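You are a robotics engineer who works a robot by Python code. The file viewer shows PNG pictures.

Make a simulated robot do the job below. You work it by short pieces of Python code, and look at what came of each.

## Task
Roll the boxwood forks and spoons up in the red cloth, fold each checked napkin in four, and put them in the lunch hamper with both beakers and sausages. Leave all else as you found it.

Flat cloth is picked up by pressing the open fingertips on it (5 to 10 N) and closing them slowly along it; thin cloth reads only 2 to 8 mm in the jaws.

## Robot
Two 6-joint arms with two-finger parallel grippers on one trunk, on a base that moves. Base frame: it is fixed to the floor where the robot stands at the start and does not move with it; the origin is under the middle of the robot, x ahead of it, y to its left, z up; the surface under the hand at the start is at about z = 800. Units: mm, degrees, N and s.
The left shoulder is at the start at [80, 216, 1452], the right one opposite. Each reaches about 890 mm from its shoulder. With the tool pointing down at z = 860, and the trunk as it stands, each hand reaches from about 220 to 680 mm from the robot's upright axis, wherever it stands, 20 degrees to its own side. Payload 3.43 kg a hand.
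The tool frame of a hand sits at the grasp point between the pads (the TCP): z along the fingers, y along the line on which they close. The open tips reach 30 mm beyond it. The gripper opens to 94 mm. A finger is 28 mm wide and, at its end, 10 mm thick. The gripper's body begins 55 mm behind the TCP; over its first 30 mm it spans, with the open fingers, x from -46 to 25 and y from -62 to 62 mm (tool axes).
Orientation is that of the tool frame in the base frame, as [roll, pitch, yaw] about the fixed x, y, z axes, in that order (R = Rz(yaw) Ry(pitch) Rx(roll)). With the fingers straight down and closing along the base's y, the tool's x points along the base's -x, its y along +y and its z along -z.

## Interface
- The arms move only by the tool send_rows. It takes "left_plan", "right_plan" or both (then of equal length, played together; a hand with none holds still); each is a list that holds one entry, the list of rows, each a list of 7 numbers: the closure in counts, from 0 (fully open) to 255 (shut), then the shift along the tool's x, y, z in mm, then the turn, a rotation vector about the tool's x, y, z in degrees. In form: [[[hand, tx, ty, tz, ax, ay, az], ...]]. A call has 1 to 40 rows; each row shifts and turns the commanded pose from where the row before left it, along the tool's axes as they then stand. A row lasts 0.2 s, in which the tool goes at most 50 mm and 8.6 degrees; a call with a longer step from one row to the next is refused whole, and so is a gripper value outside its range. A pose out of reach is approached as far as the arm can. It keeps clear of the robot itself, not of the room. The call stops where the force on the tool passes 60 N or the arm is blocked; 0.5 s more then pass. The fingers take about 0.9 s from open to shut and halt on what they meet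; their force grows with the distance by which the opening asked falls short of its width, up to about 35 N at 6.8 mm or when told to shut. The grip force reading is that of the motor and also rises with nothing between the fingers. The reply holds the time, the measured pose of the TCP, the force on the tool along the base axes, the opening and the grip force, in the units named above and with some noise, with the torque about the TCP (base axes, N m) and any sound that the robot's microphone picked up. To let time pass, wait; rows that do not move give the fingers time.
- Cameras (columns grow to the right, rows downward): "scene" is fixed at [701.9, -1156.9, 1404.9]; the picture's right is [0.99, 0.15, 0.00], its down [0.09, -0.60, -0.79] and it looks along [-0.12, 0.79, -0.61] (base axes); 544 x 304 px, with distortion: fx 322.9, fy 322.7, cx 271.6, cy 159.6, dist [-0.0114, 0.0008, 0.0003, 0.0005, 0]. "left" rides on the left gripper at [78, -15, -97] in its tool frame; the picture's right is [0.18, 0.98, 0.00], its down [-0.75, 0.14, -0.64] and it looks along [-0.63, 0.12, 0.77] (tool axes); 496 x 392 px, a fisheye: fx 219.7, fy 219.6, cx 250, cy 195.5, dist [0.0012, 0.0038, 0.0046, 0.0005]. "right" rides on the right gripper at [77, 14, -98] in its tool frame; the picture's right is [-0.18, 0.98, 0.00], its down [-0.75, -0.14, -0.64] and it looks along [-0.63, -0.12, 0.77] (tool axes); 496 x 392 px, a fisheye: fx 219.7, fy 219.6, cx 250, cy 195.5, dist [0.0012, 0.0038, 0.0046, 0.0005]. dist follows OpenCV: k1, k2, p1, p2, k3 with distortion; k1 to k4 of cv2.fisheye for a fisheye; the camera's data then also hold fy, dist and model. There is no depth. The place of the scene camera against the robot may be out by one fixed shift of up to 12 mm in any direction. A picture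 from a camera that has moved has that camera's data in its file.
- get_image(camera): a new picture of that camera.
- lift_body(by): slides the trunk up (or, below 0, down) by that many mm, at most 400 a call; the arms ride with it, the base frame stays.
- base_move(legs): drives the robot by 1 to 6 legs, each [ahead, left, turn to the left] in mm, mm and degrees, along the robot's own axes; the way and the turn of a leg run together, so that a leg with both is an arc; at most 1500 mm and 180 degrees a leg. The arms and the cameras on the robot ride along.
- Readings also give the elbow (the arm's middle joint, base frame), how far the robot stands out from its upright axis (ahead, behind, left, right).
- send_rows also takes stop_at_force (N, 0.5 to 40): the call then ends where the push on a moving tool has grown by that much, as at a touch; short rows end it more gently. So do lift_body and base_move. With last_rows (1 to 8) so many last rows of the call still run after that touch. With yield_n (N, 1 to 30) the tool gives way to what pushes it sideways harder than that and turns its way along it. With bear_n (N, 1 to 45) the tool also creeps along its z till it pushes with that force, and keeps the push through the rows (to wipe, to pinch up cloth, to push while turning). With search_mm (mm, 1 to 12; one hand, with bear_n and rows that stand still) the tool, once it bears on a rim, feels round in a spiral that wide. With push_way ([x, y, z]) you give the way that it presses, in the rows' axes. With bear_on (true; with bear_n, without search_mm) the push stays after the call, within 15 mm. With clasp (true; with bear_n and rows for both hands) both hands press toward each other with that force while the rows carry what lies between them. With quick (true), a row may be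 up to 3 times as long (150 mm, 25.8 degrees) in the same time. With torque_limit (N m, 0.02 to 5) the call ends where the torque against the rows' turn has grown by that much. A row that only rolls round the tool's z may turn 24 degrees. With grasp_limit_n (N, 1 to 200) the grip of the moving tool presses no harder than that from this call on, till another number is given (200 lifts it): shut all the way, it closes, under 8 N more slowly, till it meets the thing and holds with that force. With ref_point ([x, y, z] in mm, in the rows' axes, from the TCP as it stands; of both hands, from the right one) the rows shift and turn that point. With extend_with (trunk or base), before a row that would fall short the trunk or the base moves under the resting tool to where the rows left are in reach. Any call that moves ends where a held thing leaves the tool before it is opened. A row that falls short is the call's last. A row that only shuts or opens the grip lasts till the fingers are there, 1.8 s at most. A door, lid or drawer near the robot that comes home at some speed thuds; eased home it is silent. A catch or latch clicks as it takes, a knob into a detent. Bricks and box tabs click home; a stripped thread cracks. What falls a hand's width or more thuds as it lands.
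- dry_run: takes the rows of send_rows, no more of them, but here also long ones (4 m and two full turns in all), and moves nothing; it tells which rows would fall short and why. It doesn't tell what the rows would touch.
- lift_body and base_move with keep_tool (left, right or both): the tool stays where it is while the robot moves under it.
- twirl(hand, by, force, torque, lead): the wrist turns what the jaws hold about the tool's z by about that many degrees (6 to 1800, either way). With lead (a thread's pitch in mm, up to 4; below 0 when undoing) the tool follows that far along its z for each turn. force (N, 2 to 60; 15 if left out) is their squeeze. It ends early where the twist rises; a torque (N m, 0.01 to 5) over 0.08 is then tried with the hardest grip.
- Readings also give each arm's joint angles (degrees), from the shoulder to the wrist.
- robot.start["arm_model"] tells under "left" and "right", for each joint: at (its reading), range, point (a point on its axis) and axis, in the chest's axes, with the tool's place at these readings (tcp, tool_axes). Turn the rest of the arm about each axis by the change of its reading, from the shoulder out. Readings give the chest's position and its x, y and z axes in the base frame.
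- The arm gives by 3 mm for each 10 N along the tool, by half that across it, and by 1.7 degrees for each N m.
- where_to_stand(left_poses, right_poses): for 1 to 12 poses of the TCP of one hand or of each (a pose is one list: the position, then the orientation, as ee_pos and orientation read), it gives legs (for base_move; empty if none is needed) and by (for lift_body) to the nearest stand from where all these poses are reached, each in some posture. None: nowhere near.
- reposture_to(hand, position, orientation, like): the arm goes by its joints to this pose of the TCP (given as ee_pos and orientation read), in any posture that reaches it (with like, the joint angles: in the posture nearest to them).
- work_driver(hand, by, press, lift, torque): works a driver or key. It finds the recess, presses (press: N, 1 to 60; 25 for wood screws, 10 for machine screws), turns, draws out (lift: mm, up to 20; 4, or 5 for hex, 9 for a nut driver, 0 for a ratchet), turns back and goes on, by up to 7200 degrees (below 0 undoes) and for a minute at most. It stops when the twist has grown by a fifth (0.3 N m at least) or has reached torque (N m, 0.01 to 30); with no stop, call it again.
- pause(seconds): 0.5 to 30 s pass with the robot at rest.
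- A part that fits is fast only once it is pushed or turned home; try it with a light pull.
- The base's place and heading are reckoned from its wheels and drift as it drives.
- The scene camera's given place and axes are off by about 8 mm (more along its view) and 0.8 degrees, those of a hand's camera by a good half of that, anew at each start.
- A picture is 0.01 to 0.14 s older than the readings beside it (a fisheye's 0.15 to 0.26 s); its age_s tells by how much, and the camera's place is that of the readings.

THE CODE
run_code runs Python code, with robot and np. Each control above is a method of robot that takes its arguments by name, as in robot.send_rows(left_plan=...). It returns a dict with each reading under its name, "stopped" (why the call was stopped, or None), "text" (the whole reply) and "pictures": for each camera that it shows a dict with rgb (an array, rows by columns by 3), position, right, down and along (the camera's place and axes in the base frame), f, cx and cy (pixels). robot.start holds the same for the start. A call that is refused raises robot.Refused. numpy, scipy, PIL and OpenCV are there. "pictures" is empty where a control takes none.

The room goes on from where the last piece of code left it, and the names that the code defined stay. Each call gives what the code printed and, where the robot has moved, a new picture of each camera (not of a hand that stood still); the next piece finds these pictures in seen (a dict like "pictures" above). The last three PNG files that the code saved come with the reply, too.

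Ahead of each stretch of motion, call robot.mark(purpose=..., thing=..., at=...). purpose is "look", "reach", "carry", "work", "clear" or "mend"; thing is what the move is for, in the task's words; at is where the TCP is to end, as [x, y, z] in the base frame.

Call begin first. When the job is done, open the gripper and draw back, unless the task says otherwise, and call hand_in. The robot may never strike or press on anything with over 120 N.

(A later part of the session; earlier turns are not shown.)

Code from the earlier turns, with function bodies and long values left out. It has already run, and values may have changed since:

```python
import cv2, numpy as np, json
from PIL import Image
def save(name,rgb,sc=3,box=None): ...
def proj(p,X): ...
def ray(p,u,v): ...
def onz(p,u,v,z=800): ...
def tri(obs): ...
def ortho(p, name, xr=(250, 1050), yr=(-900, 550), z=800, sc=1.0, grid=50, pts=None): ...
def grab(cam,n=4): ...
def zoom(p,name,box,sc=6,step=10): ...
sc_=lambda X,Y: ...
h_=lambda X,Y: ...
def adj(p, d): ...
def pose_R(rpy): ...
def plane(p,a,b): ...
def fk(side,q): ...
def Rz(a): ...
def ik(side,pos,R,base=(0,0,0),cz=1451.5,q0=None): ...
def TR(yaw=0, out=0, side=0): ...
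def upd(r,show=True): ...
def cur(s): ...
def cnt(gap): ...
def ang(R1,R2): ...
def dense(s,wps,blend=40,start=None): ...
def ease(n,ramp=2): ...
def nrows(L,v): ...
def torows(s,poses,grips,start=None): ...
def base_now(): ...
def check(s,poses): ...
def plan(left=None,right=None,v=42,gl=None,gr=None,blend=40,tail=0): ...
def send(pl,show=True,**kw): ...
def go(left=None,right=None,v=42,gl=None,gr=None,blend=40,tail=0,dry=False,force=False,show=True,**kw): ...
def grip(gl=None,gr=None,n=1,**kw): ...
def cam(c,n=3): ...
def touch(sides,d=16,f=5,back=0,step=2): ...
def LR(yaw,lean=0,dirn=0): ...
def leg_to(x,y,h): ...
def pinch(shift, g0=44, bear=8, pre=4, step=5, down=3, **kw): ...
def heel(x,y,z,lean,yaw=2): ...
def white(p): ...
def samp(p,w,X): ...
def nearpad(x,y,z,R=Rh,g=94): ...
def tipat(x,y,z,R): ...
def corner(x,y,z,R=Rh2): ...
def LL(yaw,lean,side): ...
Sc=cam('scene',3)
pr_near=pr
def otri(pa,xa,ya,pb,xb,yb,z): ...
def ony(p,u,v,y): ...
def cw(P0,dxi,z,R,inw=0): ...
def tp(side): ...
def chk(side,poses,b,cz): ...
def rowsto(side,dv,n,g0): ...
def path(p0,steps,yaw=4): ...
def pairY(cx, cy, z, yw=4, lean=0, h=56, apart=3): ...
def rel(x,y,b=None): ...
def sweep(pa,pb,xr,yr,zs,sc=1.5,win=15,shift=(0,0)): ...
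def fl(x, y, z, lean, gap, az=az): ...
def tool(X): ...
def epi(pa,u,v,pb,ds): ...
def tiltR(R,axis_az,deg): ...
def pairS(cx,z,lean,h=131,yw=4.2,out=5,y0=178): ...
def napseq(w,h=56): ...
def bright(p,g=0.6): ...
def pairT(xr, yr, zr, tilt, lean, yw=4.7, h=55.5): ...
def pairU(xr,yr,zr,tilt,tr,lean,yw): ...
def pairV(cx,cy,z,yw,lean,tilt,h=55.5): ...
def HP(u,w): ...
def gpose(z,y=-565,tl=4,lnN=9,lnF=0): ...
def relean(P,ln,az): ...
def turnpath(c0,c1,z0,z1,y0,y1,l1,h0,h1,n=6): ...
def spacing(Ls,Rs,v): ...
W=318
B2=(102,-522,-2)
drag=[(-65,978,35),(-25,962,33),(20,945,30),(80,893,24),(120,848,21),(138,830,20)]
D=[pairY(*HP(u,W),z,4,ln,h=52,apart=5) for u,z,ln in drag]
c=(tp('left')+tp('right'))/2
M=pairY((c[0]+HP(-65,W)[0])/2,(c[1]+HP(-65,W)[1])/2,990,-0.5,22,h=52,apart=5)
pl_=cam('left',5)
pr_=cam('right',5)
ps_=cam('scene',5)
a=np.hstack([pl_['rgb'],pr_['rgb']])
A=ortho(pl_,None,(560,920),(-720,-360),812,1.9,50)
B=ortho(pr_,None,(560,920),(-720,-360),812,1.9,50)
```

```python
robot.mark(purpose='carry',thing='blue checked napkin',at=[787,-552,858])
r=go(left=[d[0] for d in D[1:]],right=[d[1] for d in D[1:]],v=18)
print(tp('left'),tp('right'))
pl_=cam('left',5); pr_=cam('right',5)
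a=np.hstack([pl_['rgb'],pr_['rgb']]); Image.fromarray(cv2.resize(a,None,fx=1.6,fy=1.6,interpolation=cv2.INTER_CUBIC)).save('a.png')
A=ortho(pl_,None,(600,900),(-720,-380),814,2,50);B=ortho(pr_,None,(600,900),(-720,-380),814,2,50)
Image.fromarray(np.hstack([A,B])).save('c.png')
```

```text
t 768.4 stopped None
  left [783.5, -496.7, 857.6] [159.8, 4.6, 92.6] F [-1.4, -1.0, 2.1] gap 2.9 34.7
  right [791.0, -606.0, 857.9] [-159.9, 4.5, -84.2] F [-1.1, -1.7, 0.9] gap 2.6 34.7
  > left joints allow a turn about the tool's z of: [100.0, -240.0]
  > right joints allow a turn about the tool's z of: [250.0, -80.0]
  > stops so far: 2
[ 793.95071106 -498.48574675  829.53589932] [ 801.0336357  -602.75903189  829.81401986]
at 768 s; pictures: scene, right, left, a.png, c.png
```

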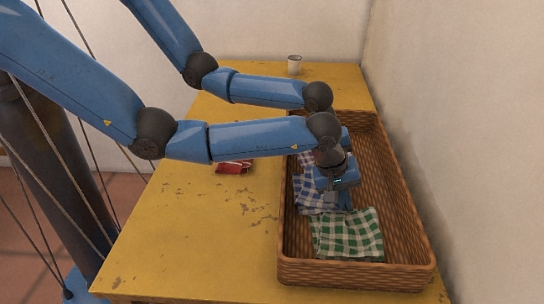

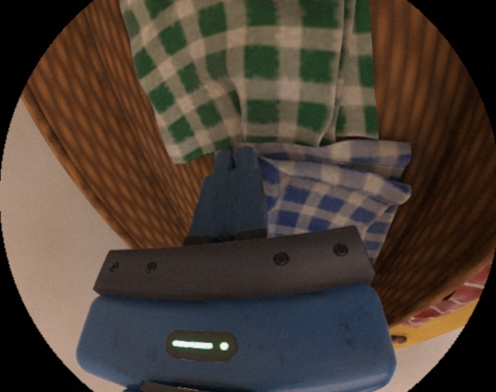

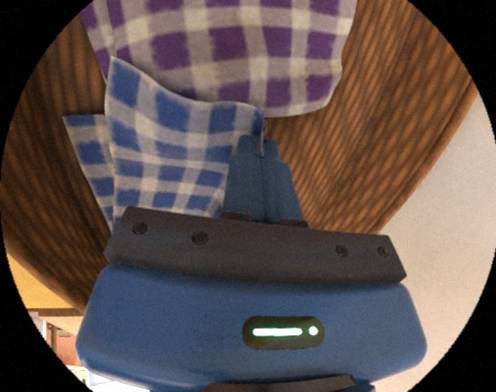

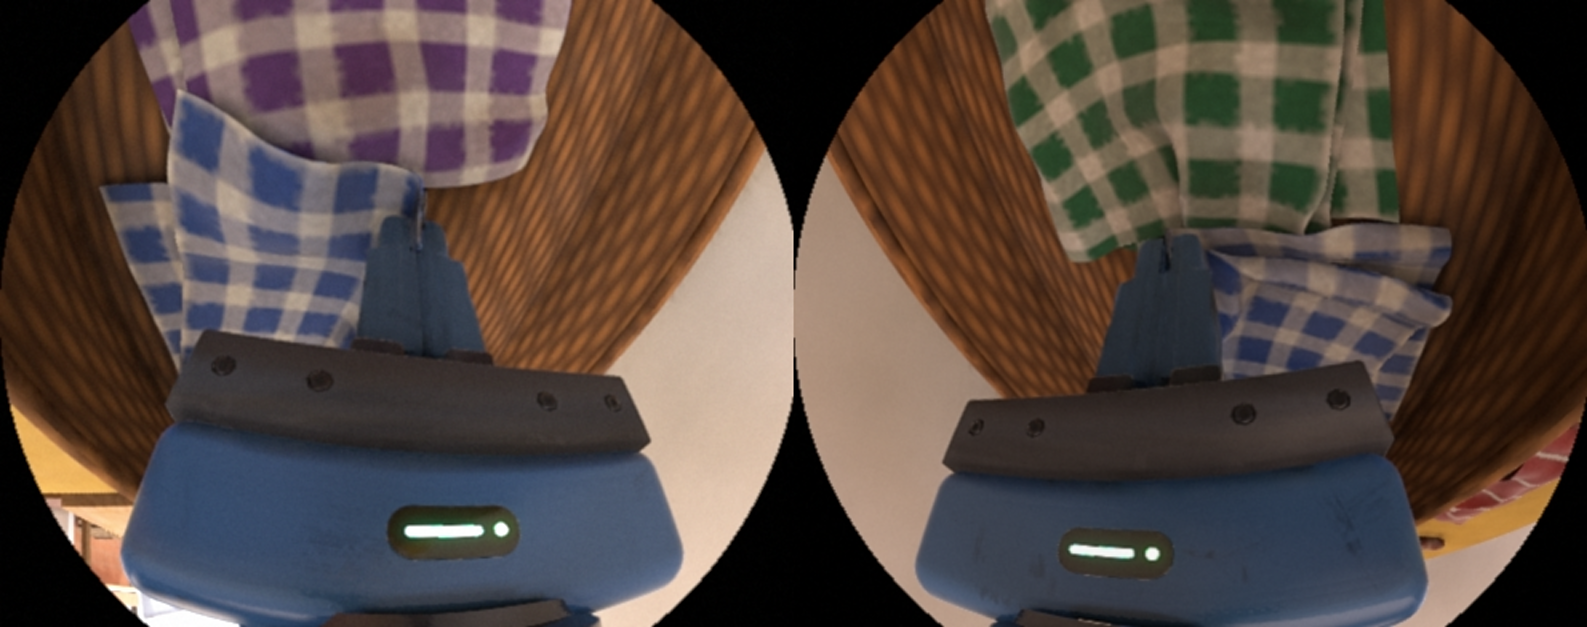

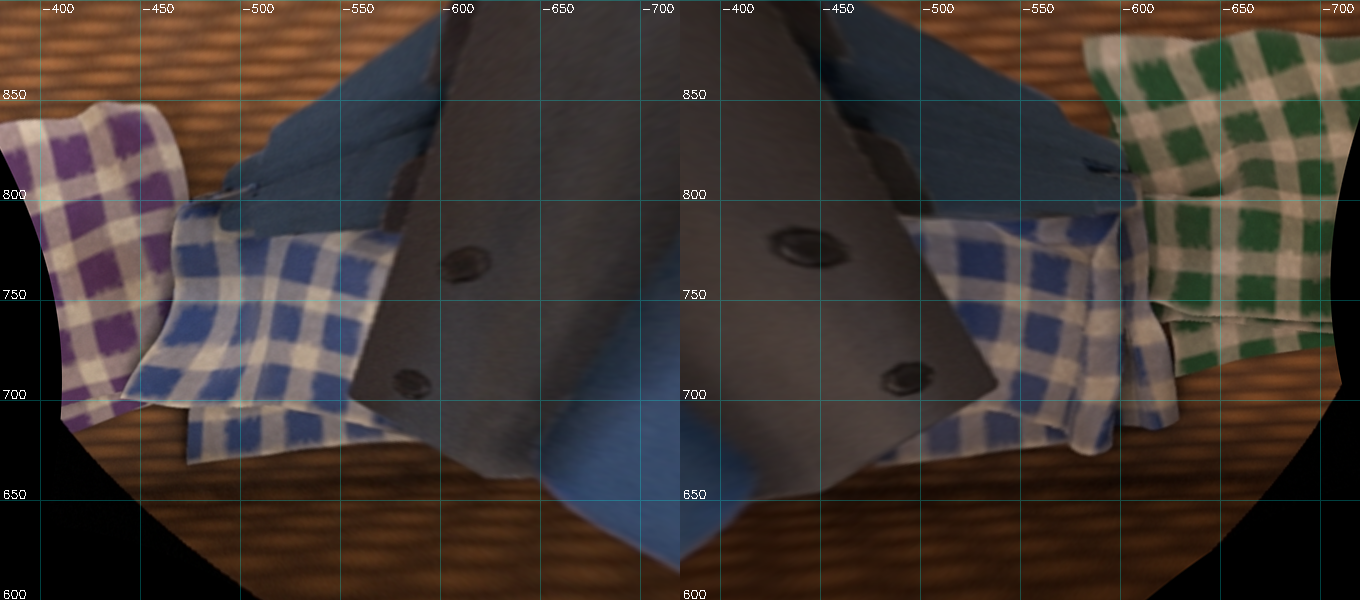

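```python
robot.mark(purpose='clear',thing='blue checked napkin',at=[730,-555,965])
send({'left_plan':[[[cnt(18),0,0,0,0,0,0]]*2],'right_plan':[[[cnt(18),0,0,0,0,0,0]]*2]},False)
P=[pairY(*HP(u,W),z,4,ln,h=52,apart=5) for u,z,ln in [(151,831,20),(158,856,20),(90,945,24)]]
r=go(left=[p[0] for p in P],right=[p[1] for p in P],v=25,blend=12)
print(tp('left'),tp('right'))
pl_=cam('left'); pr_=cam('right')
a=np.hstack([pl_['rgb'],pr_['rgb']]); Image.fromarray(cv2.resize(a,None,fx=1.6,fy=1.6,interpolation=cv2.INTER_CUBIC)).save('a.png')
A=ortho(pl_,None,(600,950),(-720,-320),814,1.8,50);B=ortho(pr_,None,(600,950),(-820,-420),814,1.8,50)
Image.fromarray(np.hstack([A,B])).save('c.png')
ps_=cam('scene'); zoom(ps_,'b.png',(270,130,430,290),6)
```

```text
t 771.9 stopped None
  left [732.5, -501.3, 972.5] [156.1, 4.5, 91.8] F [1.2, 0.1, -0.6] gap 17.9 0.1
  right [740.2, -611.0, 972.0] [-155.8, 4.6, -83.9] F [-1.8, -2.7, 0.1] gap 18.6 0.1
  > left joints allow a turn about the tool's z of: [100.0, -240.0]
  > right joints allow a turn about the tool's z of: [250.0, -90.0]
  > stops so far: 2
[ 744.71584448 -503.06911016  945.15693154] [ 752.19486094 -607.51109128  944.72453801]
at 772 s; pictures: scene, right, left, a.png, c.png, b.png
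```

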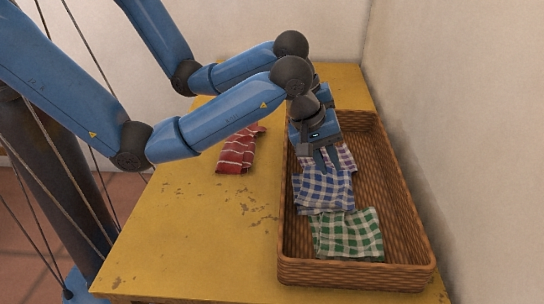

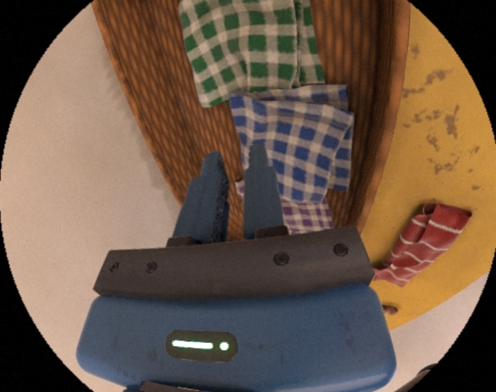

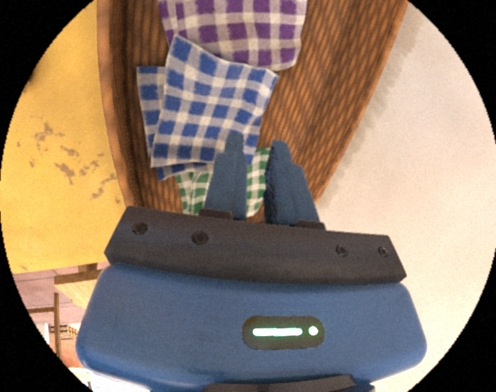

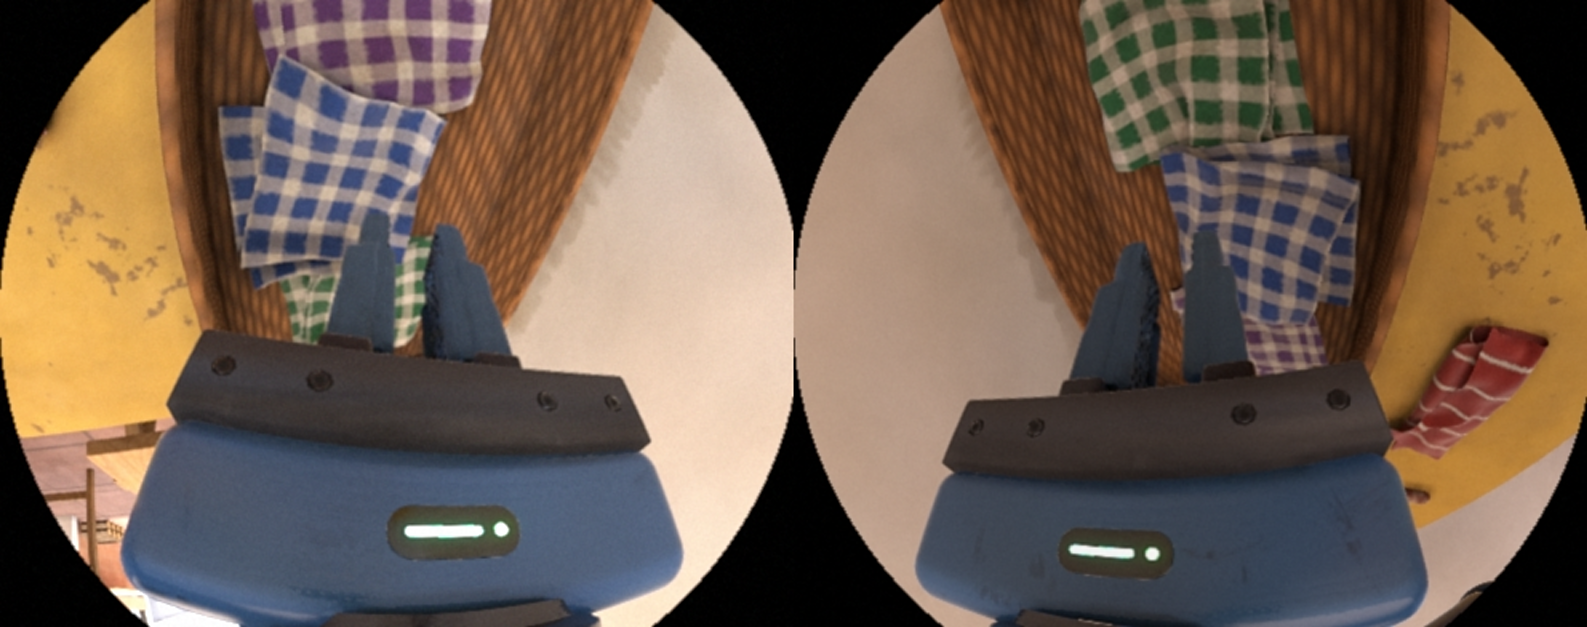

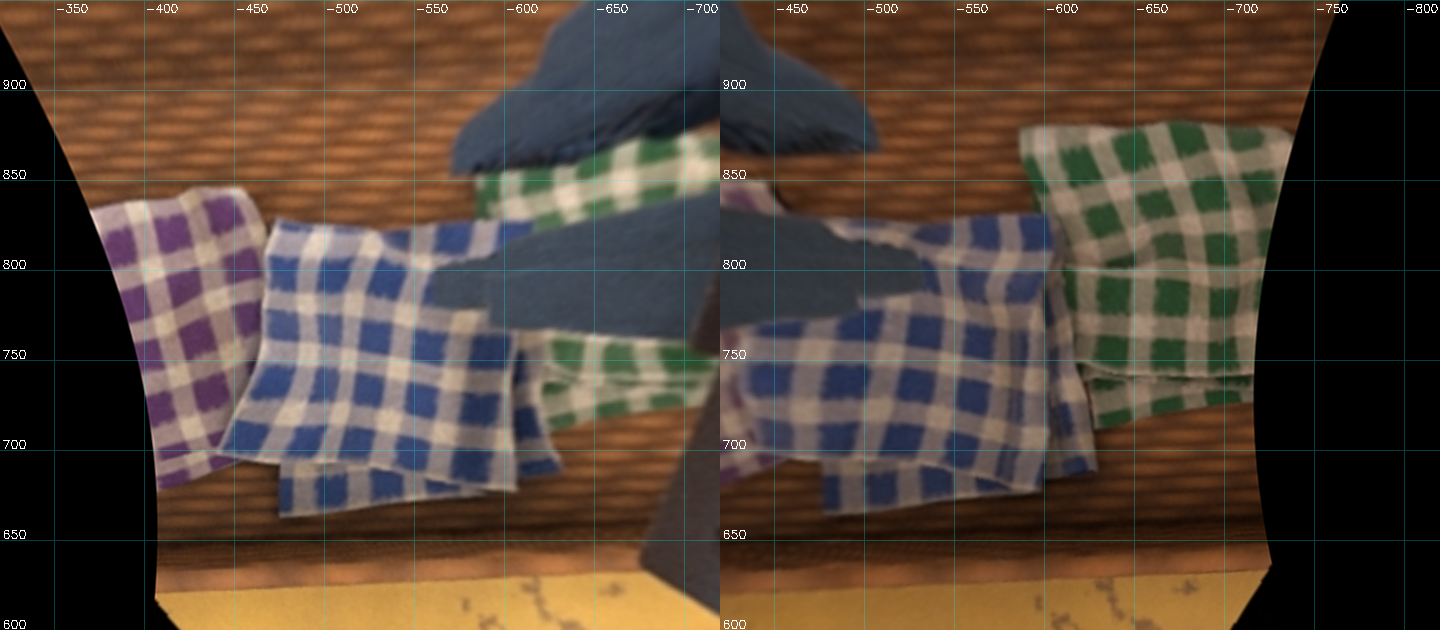

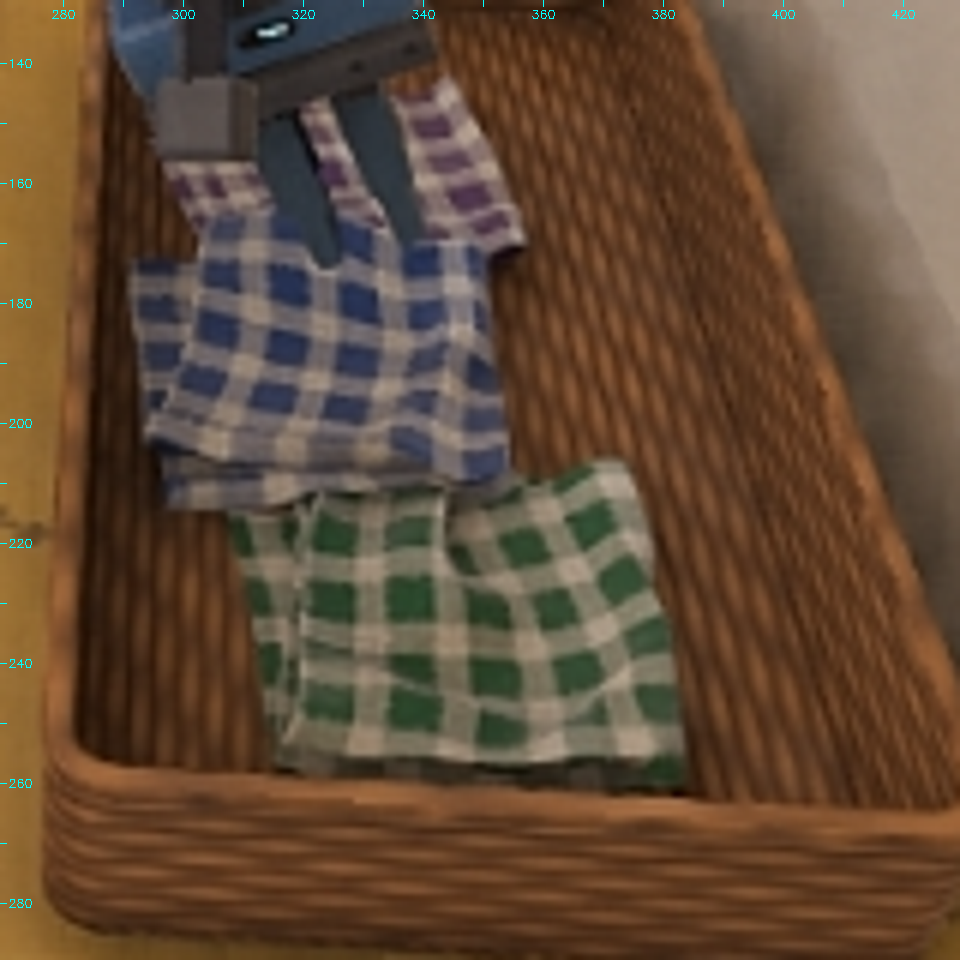

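```python
b,cz=base_now()
def ends(xl,yl,xr,yr,z,lean,ap=0,yw=0,zr=None):
    L=pairY(0,0,0,yw,lean,apart=ap)[0][1]; R=pairY(0,0,0,yw,lean,apart=ap)[1][1]
    return tipat(xl,yl,z,L),tipat(xr,yr,z if zr is None else zr,R)
A1=ends(600,-350,610,-545,940,24,5); A2=ends(500,-205,500,-490,880,9,6)
print(chk('left',[A1[0],A2[0]],b,cz),chk('right',[A1[1],A2[1]],b,cz))
robot.mark(purpose='reach',thing='red cloth roll with the forks and spoons',at=[497,-347,910])
r=go(left=[A1[0],A2[0]],right=[A1[1],A2[1]],v=42,gl=cnt(88),gr=cnt(88))
pl_=cam('left',6); pr_=cam('right',6); ps_=cam('scene',6)
a=np.hstack([pl_['rgb'],pr_['rgb']]); Image.fromarray(cv2.resize(a,None,fx=1.6,fy=1.6,interpolation=cv2.INTER_CUBIC)).save('a.png')
A=ortho(pl_,None,(410,600),(-350,-160),808,3.5,25);B=ortho(pr_,None,(410,600),(-540,-350),808,3.5,25)
Image.fromarray(np.hstack([A,B])).save('c.png')
zoom(ps_,'b.png',(195,100,295,195),9)
```

```text
[(128, -105, 0.0), (126, -114, 3.2)] [(116, -103, 0.0), (115, -109, 0.0)]
ik left worst 3.2 [  26.    -5.1    0.   126.    10.1 -114.  -110.1] elbow z 978.0 rows 12
Traceback (most recent call last):
  File "code269", line 8, in <module>
    r=go(left=[A1[0],A2[0]],right=[A1[1],A2[1]],v=42,gl=cnt(88),gr=cnt(88))
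  File "code8", line 77, in go
    if bad and not force: raise Exception('ik trouble')
                          ^^^^^^^^^^^^^^^^^^^^^^^^^^^^^
Exception: ik trouble
at 772 s; pictures: none, as the robot has not moved
```

```python
A2=ends(500,-205,500,-490,876,12,3)
print(chk('left',[A1[0],A2[0],ends(500,-218,500,-470,803,0,0)[0],ends(520,-260,500,-470,930,32,0)[0]],b,cz),chk('right',[A1[1],A2[1]],b,cz))
r=go(left=[A1[0],A2[0]],right=[A1[1],A2[1]],v=42,gl=cnt(88),gr=cnt(88))
pl_=cam('left',6); pr_=cam('right',6); ps_=cam('scene',6)
a=np.hstack([pl_['rgb'],pr_['rgb']]); Image.fromarray(cv2.resize(a,None,fx=1.6,fy=1.6,interpolation=cv2.INTER_CUBIC)).save('a.png')
A=ortho(pl_,None,(410,600),(-350,-160),808,3.5,25);B=ortho(pr_,None,(410,600),(-540,-350),808,3.5,25)
Image.fromarray(np.hstack([A,B])).save('c.png')
zoom(ps_,'b.png',(195,100,295,195),9)
```

```text
[(128, -105, 0.0), (127, -110, 0.0), (112, -107, 0.0), (141, -91, 0.0)] [(116, -103, 0.0), (115, -108, 0.0)]
t 774.8 stopped None
  left [492.7, -204.1, 903.7] [167.6, 3.2, 89.7] F [1.4, -1.5, 1.2] gap 88.3 0.1
  right [494.1, -490.7, 905.9] [-168.0, 2.8, -89.4] F [-2.1, -2.8, 0.7] gap 88.3 0.0
  > left joints allow a turn about the tool's z of: [60.0, -280.0]
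  > right joints allow a turn about the tool's z of: [220.0, -120.0]
  > stops so far: 2
at 775 s; pictures: scene, right, left, a.png, c.png, b.png
```

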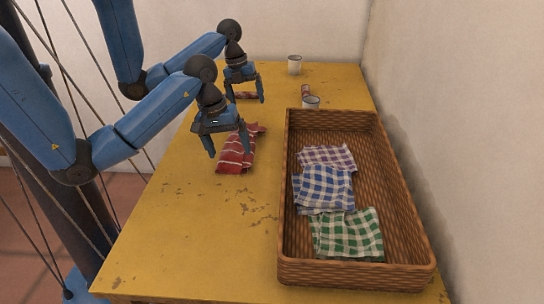

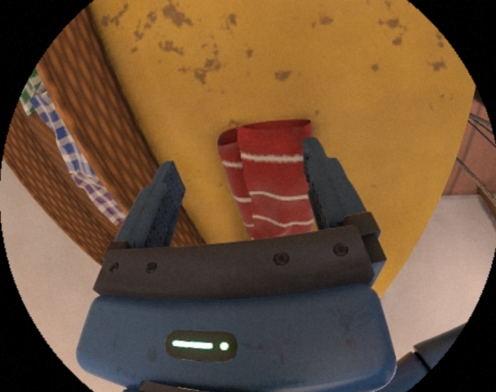

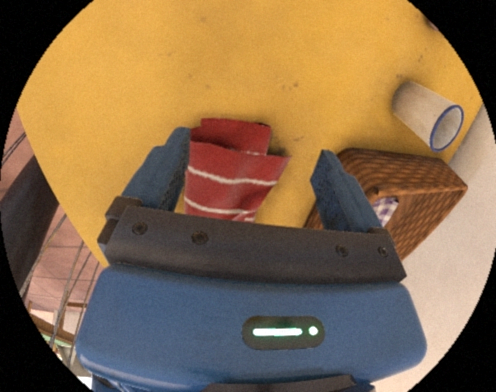

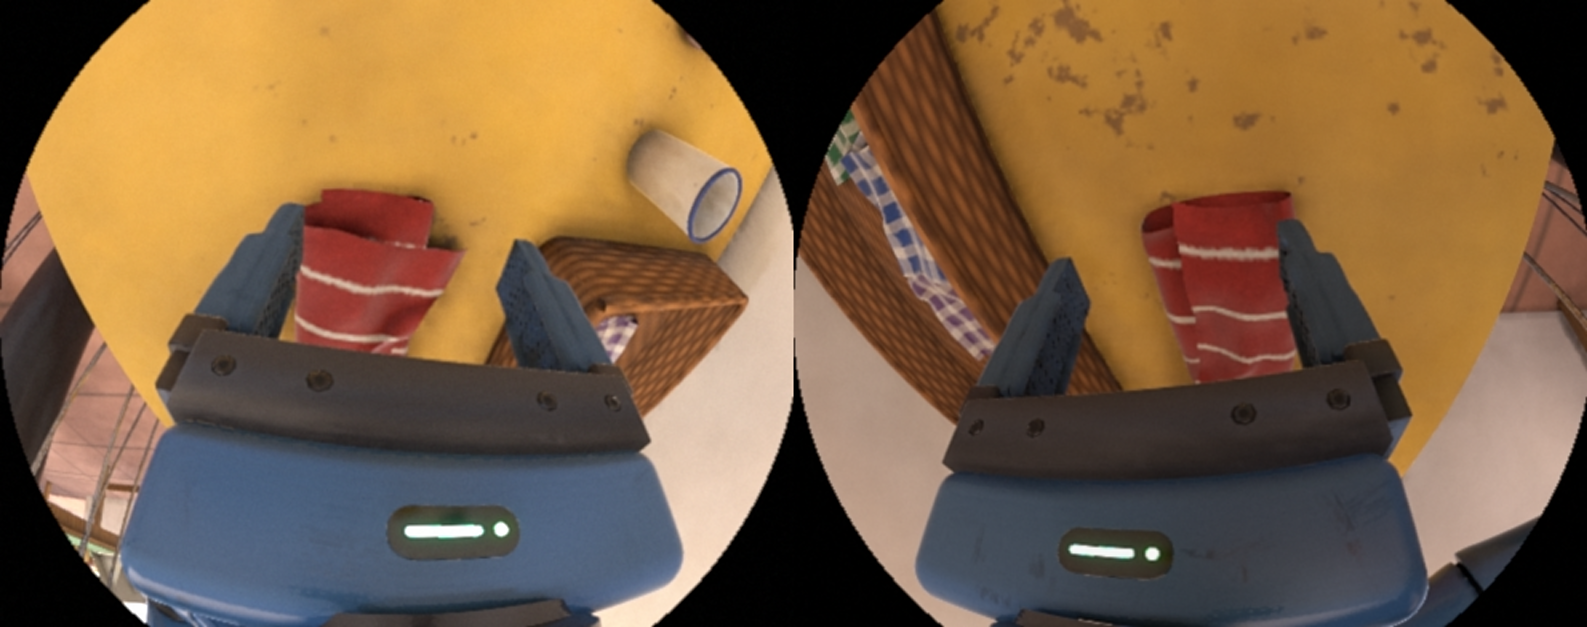

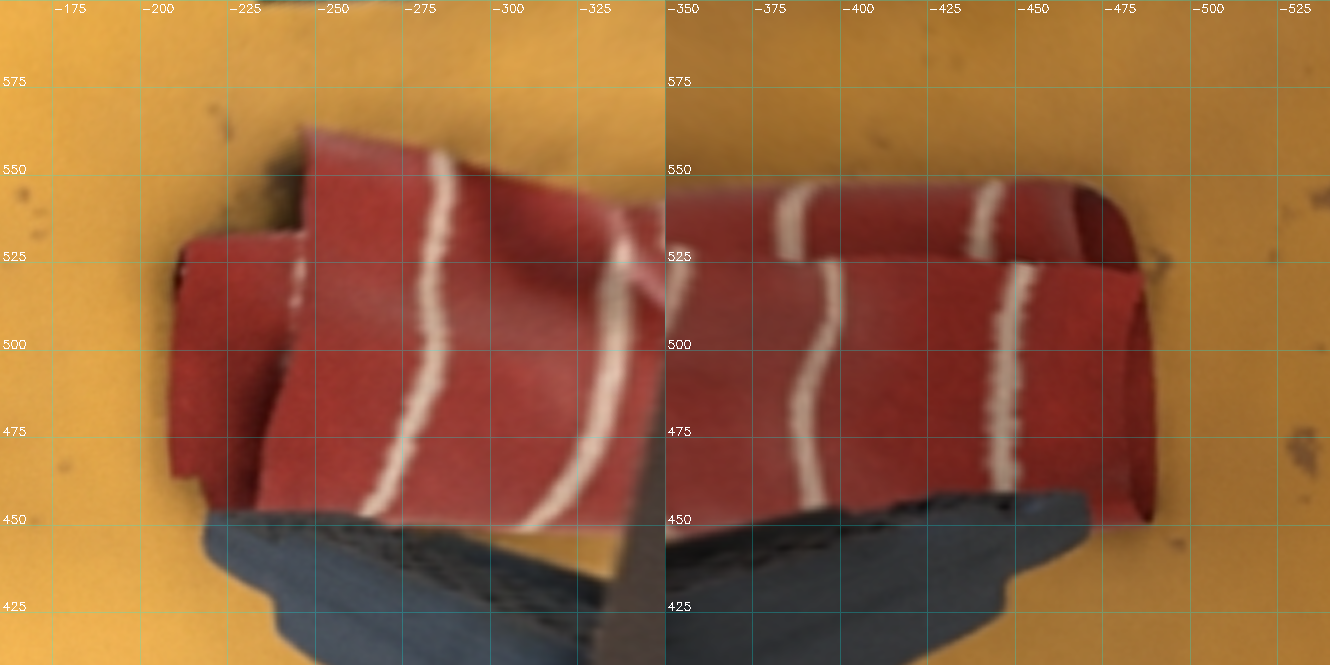

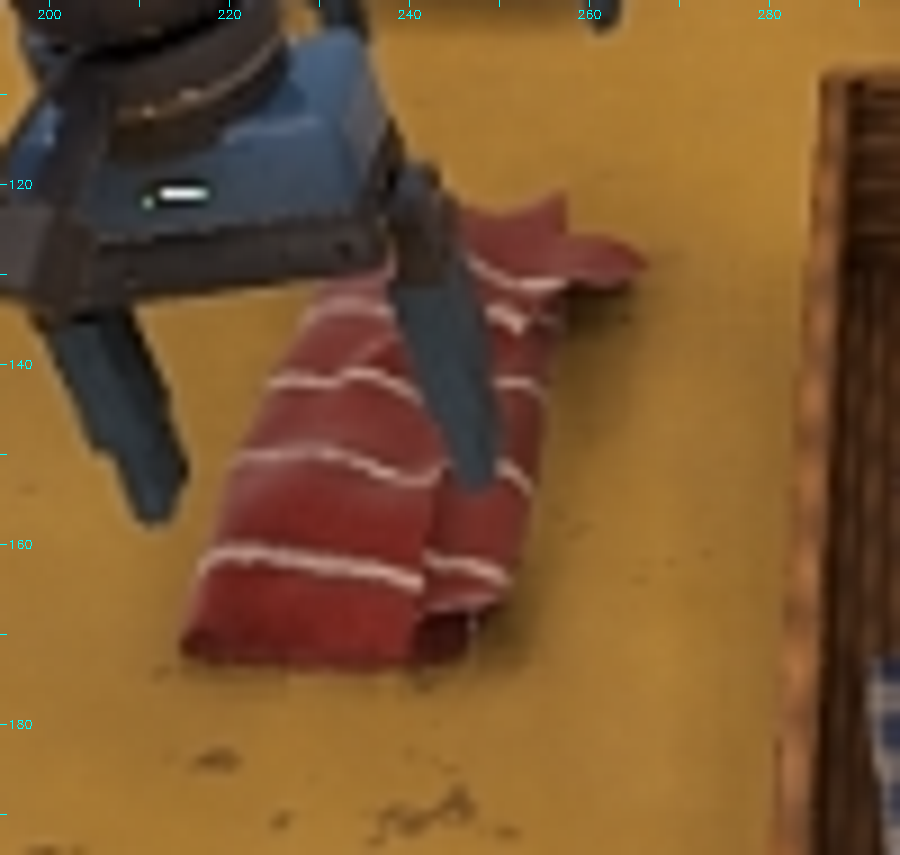

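```python
pics=[]
for k,v in list(globals().items()):
    if isinstance(v,dict) and 'rgb' in v: pics.append((k,v))
    elif isinstance(v,dict):
        for kk,vv in v.items():
            if isinstance(vv,dict) and 'rgb' in vv: pics.append((f'{k}.{kk}',vv))
    elif isinstance(v,(list,tuple)) and len(v)<30:
        for i,vv in enumerate(v):
            if isinstance(vv,dict) and 'rgb' in vv: pics.append((f'{k}[{i}]',vv))
print([(k,np.round(v['position']).tolist()) for k,v in pics])
th=[]
for k,v in pics:
    im=cv2.resize(v['rgb'],(310,245)); im=np.ascontiguousarray(im); cv2.putText(im,k,(3,14),0,0.5,(0,255,255),1); th.append(im)
while len(th)%5: th.append(np.zeros_like(th[0]))
Image.fromarray(np.vstack([np.hstack(th[i:i+5]) for i in range(0,len(th),5)])).save('a.png')
import glob,os; print([(f,int(os.path.getmtime(f))%100000) for f in sorted(glob.glob('*.png'),key=os.path.getmtime)])
```

```text
[('seen.scene', [702.0, -1157.0, 1405.0]), ('seen.right', [460.0, -572.0, 993.0]), ('seen.left', [457.0, -122.0, 990.0]), ('P0.scene', [702.0, -1157.0, 1405.0]), ('P0.right', [337.0, -246.0, 1044.0]), ('P0.left', [373.0, 76.0, 1081.0]), ('SC', [713.0, -1159.0, 1387.0]), ('L1', [549.0, 87.0, 1078.0]), ('R1', [457.0, -68.0, 986.0]), ('Sc', [713.0, -1159.0, 1387.0]), ('ps', [713.0, -1159.0, 1387.0]), ('pl', [599.0, -538.0, 966.0]), ('pr', [322.0, -536.0, 947.0]), ('pr_near', [428.0, -393.0, 966.0]), ('pl_', [455.0, -125.0, 993.0]), ('pr_', [453.0, -574.0, 996.0]), ('p_a', [438.0, 169.0, 1039.0]), ('p_b', [695.0, 238.0, 1032.0]), ('p_c', [636.0, 294.0, 1020.0]), ('p_d', [690.0, 257.0, 978.0]), ('p_e', [696.0, 233.0, 945.0]), ('p_f', [704.0, 257.0, 950.0]), ('p_g', [691.0, 232.0, 932.0]), ('p_h', [694.0, 224.0, 924.0]), ('p_r0', [456.0, -15.0, 1002.0]), ('ps_', [713.0, -1159.0, 1387.0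])]
[('o_r0.png', 15509), ('z_r0.png', 16713), ('z_l.png', 17850), ('z_r.png', 17850), ('o_s.png', 18056), ('o_l.png', 18079), ('z_s.png', 18158), ('o_r.png', 18159), ('o1.png', 18268), ('za.png', 18727), ('zb.png', 18727), ('oc.png', 18829), ('ob.png', 18944), ('zl.png', 20037), ('os.png', 20222), ('zr.png', 20251), ('ol.png', 20309), ('or.png', 20309), ('z1.png', 20310), ('c.png', 21487), ('b.png', 21488), ('a.png', 21617)]
at 775 s; pictures: a.png
```

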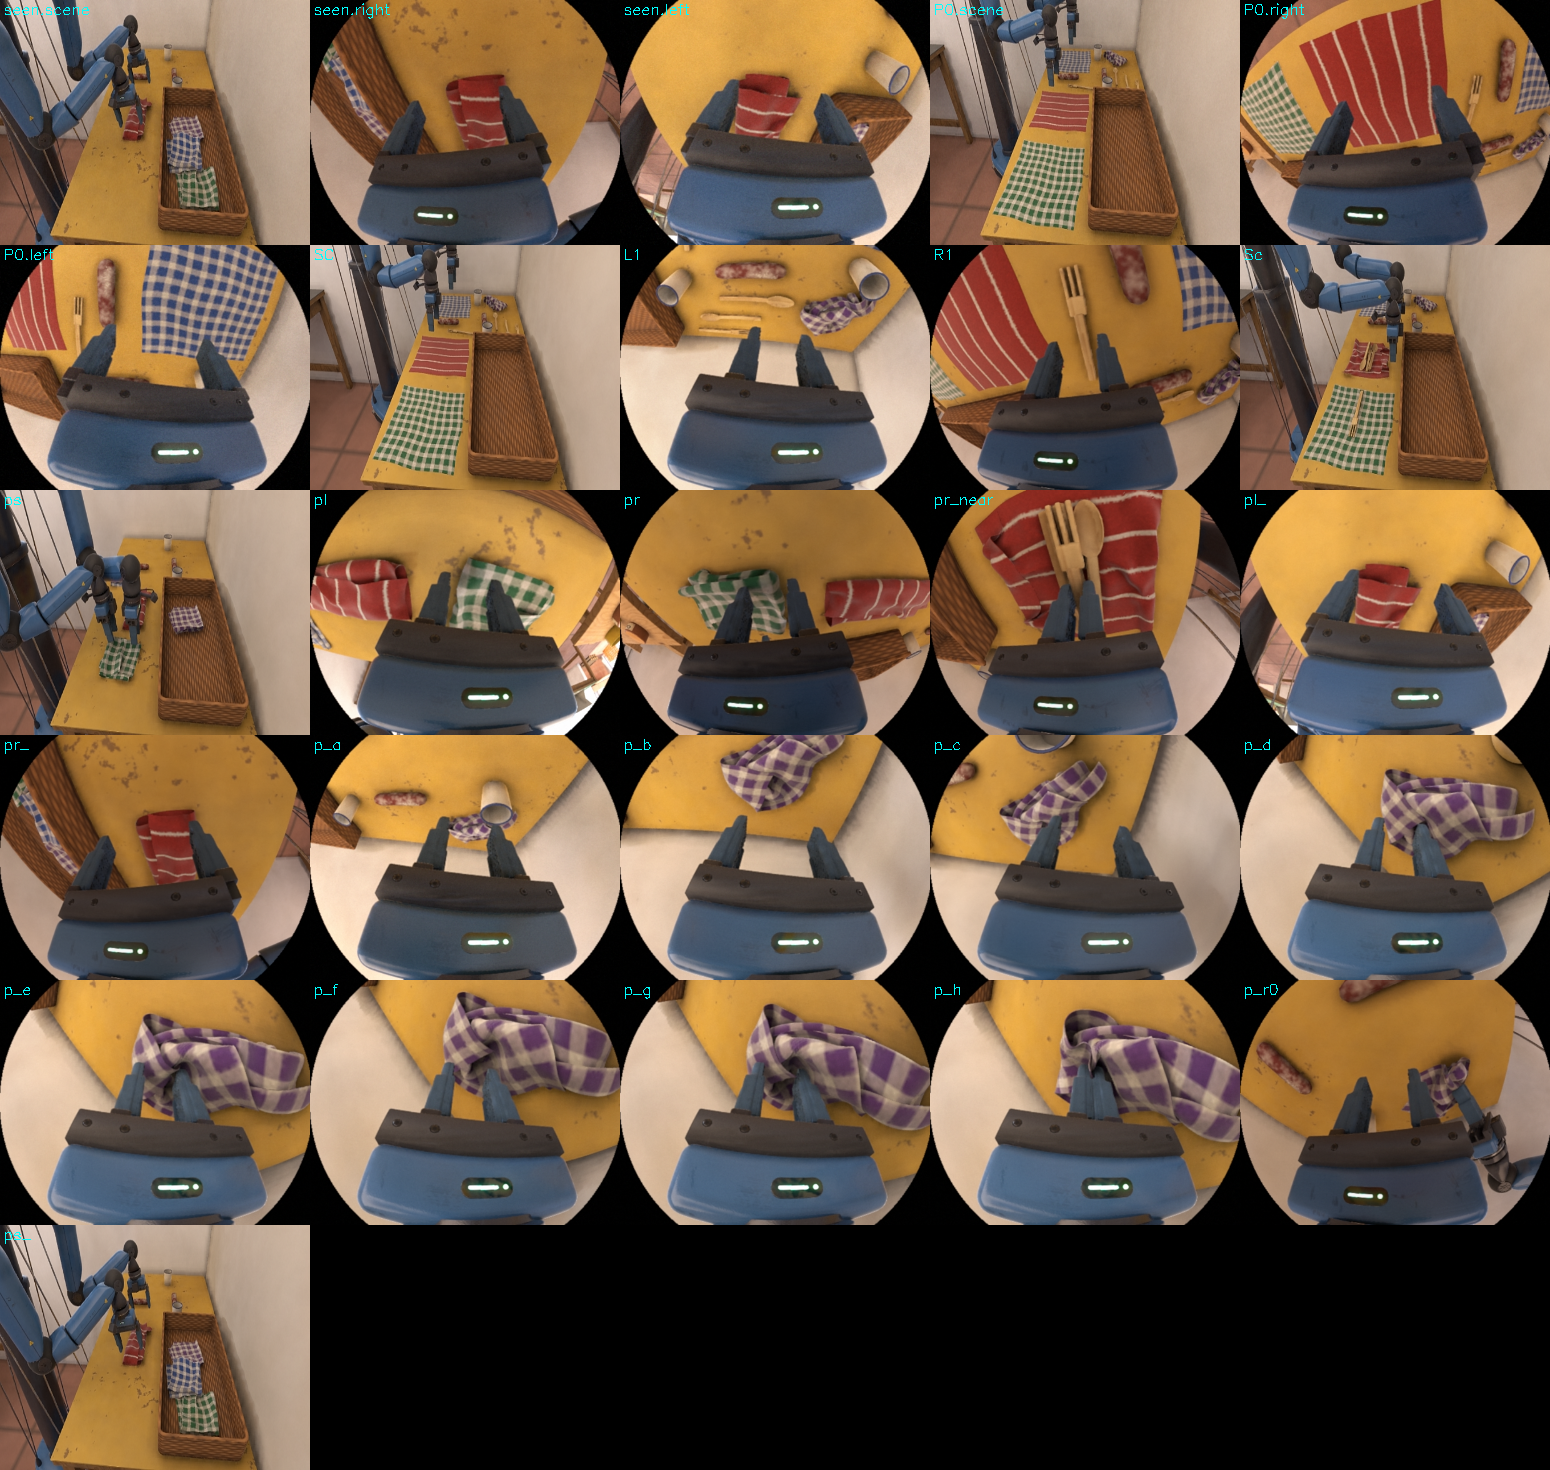

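```python
A=ortho(pr_near,None,(380,640),(-520,-200),812,2.4,25)
B=ortho(Sc,None,(380,640),(-520,-200),812,2.4,25)
Image.fromarray(np.hstack([A,B])).save('a.png')
ims=[Image.open(f).convert('RGB') for f in ['o1.png','oc.png','ob.png']]
print([i.size for i in ims])
H=520; ims=[i.resize((int(i.width*H/i.height),H)) for i in ims]
Image.fromarray(np.hstack([np.array(i) for i in ims])).save('b.png')
ims=[Image.open(f).convert('RGB') for f in ['za.png','zb.png','z_s.png']]
ims=[i.resize((int(i.width*H/i.height),H)) for i in ims]
Image.fromarray(np.hstack([np.array(i) for i in ims])).save('c.png')
```

```text
[(1300, 800), (810, 1050), (960, 960)]
at 775 s; pictures: a.png, b.png
```

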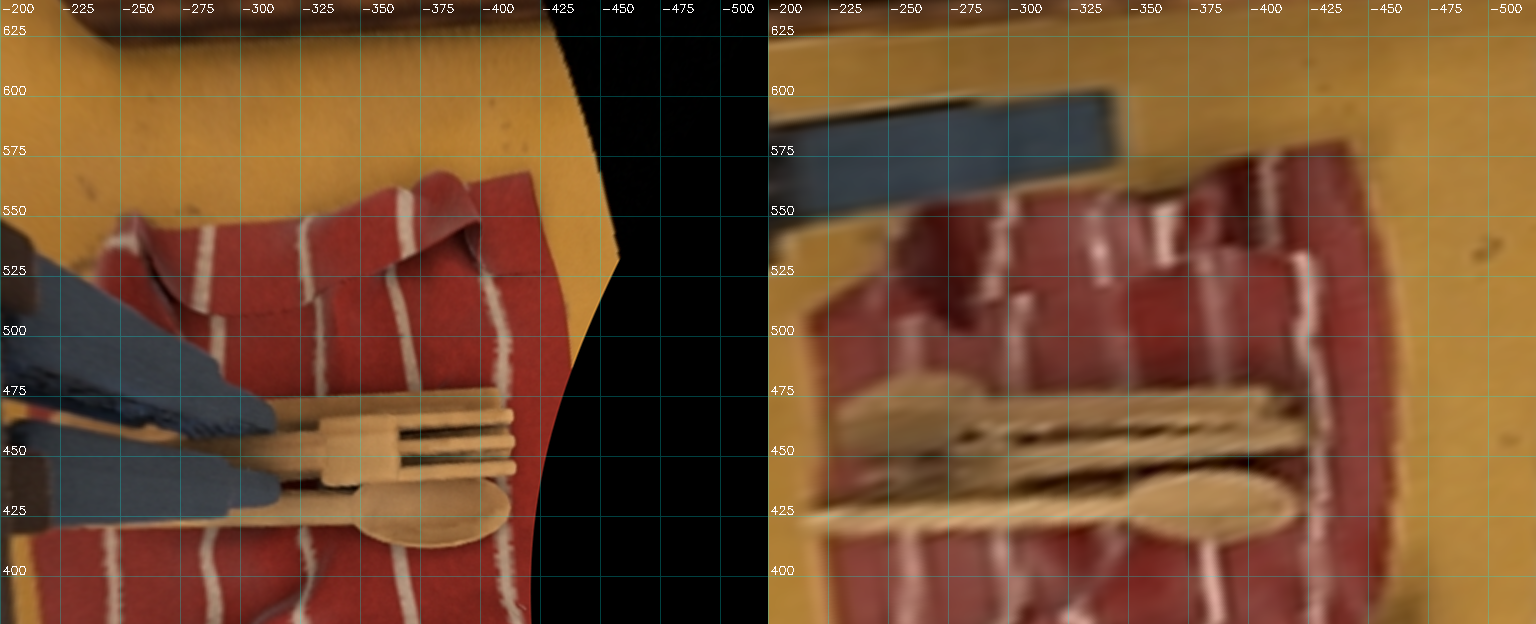

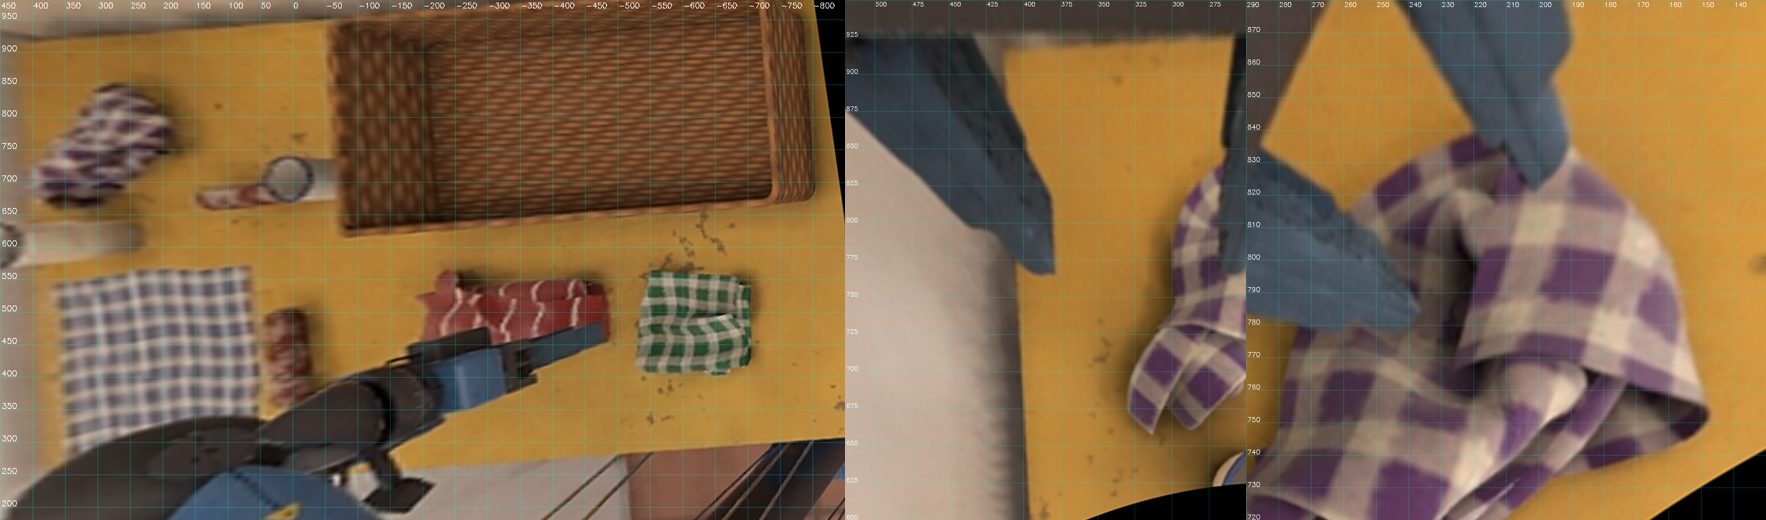

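```python
b,cz=base_now(); print(b,cz)
def endsY(cL,cR,z,lean,tl=4,yw=0,zr=None):
    # both hands close along the roll's axis; outer fingers lower by tl
    RL=tiltR(LR(yw,lean,yw),yw-90,tl); RR=tiltR(LR(yw,lean,yw),yw+90,tl)
    return tipat(cL[0],cL[1],z,RL),tipat(cR[0],cR[1],z if zr is None else zr,RR)
for czz in (1342,1300,1270,1240):
    for ln in (12,18,24):
        P=endsY(HP(205,195),HP(205,415),826,ln,yw=4)
        Q=endsY(HP(20,195),HP(20,415),945,ln+6,yw=4)
        print(czz,ln,chk('left',[Q[0],P[0]],b,czz),chk('right',[Q[1],P[1]],b,czz))
for czz in (1342,1400):
    P=[endsY((495,-222),(497,-452),z,ln) for z,ln in ((860,8),(803,0),(803,4))]
    print(czz,chk('left',[p[0] for p in P],b,czz),chk('right',[p[1] for p in P],b,czz))
zoom(pl_,'a.png',(175,100,305,225),8); zoom(pr_,'b.png',(205,105,330,245),7)
```

```text
[105.4, -517.3, -1.6] 1341.8
1342 12 [(108, -108, 0.0), (23, -64, 4.0)] [(105, -107, 0.0), (23, -61, 21.3)]
1342 18 [(112, -102, 0.0), (37, -65, 0.0)] [(109, -101, 0.0), (23, -57, 6.7)]
1342 24 [(115, -96, 0.0), (47, -63, 0.0)] [(112, -94, 0.0), (33, -57, 0.0)]
1300 12 [(112, -114, 3.5), (35, -75, 0.0)] [(108, -113, 0.0), (23, -67, 8.6)]
1300 18 [(115, -109, 0.0), (48, -74, 0.0)] [(112, -108, 0.0), (33, -67, 0.0)]
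1300 24 [(118, -103, 0.0), (56, -71, 0.0)] [(116, -102, 0.0), (46, -67, 0.0)]
1270 12 [(114, -114, 18.5), (43, -81, 0.0)] [(111, -114, 14.4), (23, -71, 1.0)]
1270 18 [(117, -114, 2.2), (53, -80, 0.0)] [(114, -113, 0.0), (41, -74, 0.0)]
1270 24 [(120, -108, 0.0), (61, -77, 0.0)] [(118, -107, 0.0), (52, -72, 0.0)]
1240 12 [(117, -114, 33.3), (48, -86, 0.0)] [(113, -114, 29.0), (32, -79, 0.0)]
1240 18 [(120, -114, 16.8), (58, -85, 0.0)] [(116, -114, 12.1), (47, -80, 0.0)]
1240 24 [(122, -114, 0.0), (65, -81, 0.0)] [(120, -112, 0.0), (56, -77, 0.0)]
1342 [(125, -111, 0.0), (112, -108, 0.0), (114, -104, 0.0)] [(107, -106, 0.0), (95, -102, 0.0), (97, -99, 0.0)]
1400 [(116, -100, 0.0), (102, -98, 0.0), (105, -94, 0.0)] [(99, -96, 0.0), (85, -92, 0.0), (87, -89, 0.0)]
at 775 s; pictures: a.png, b.png
```

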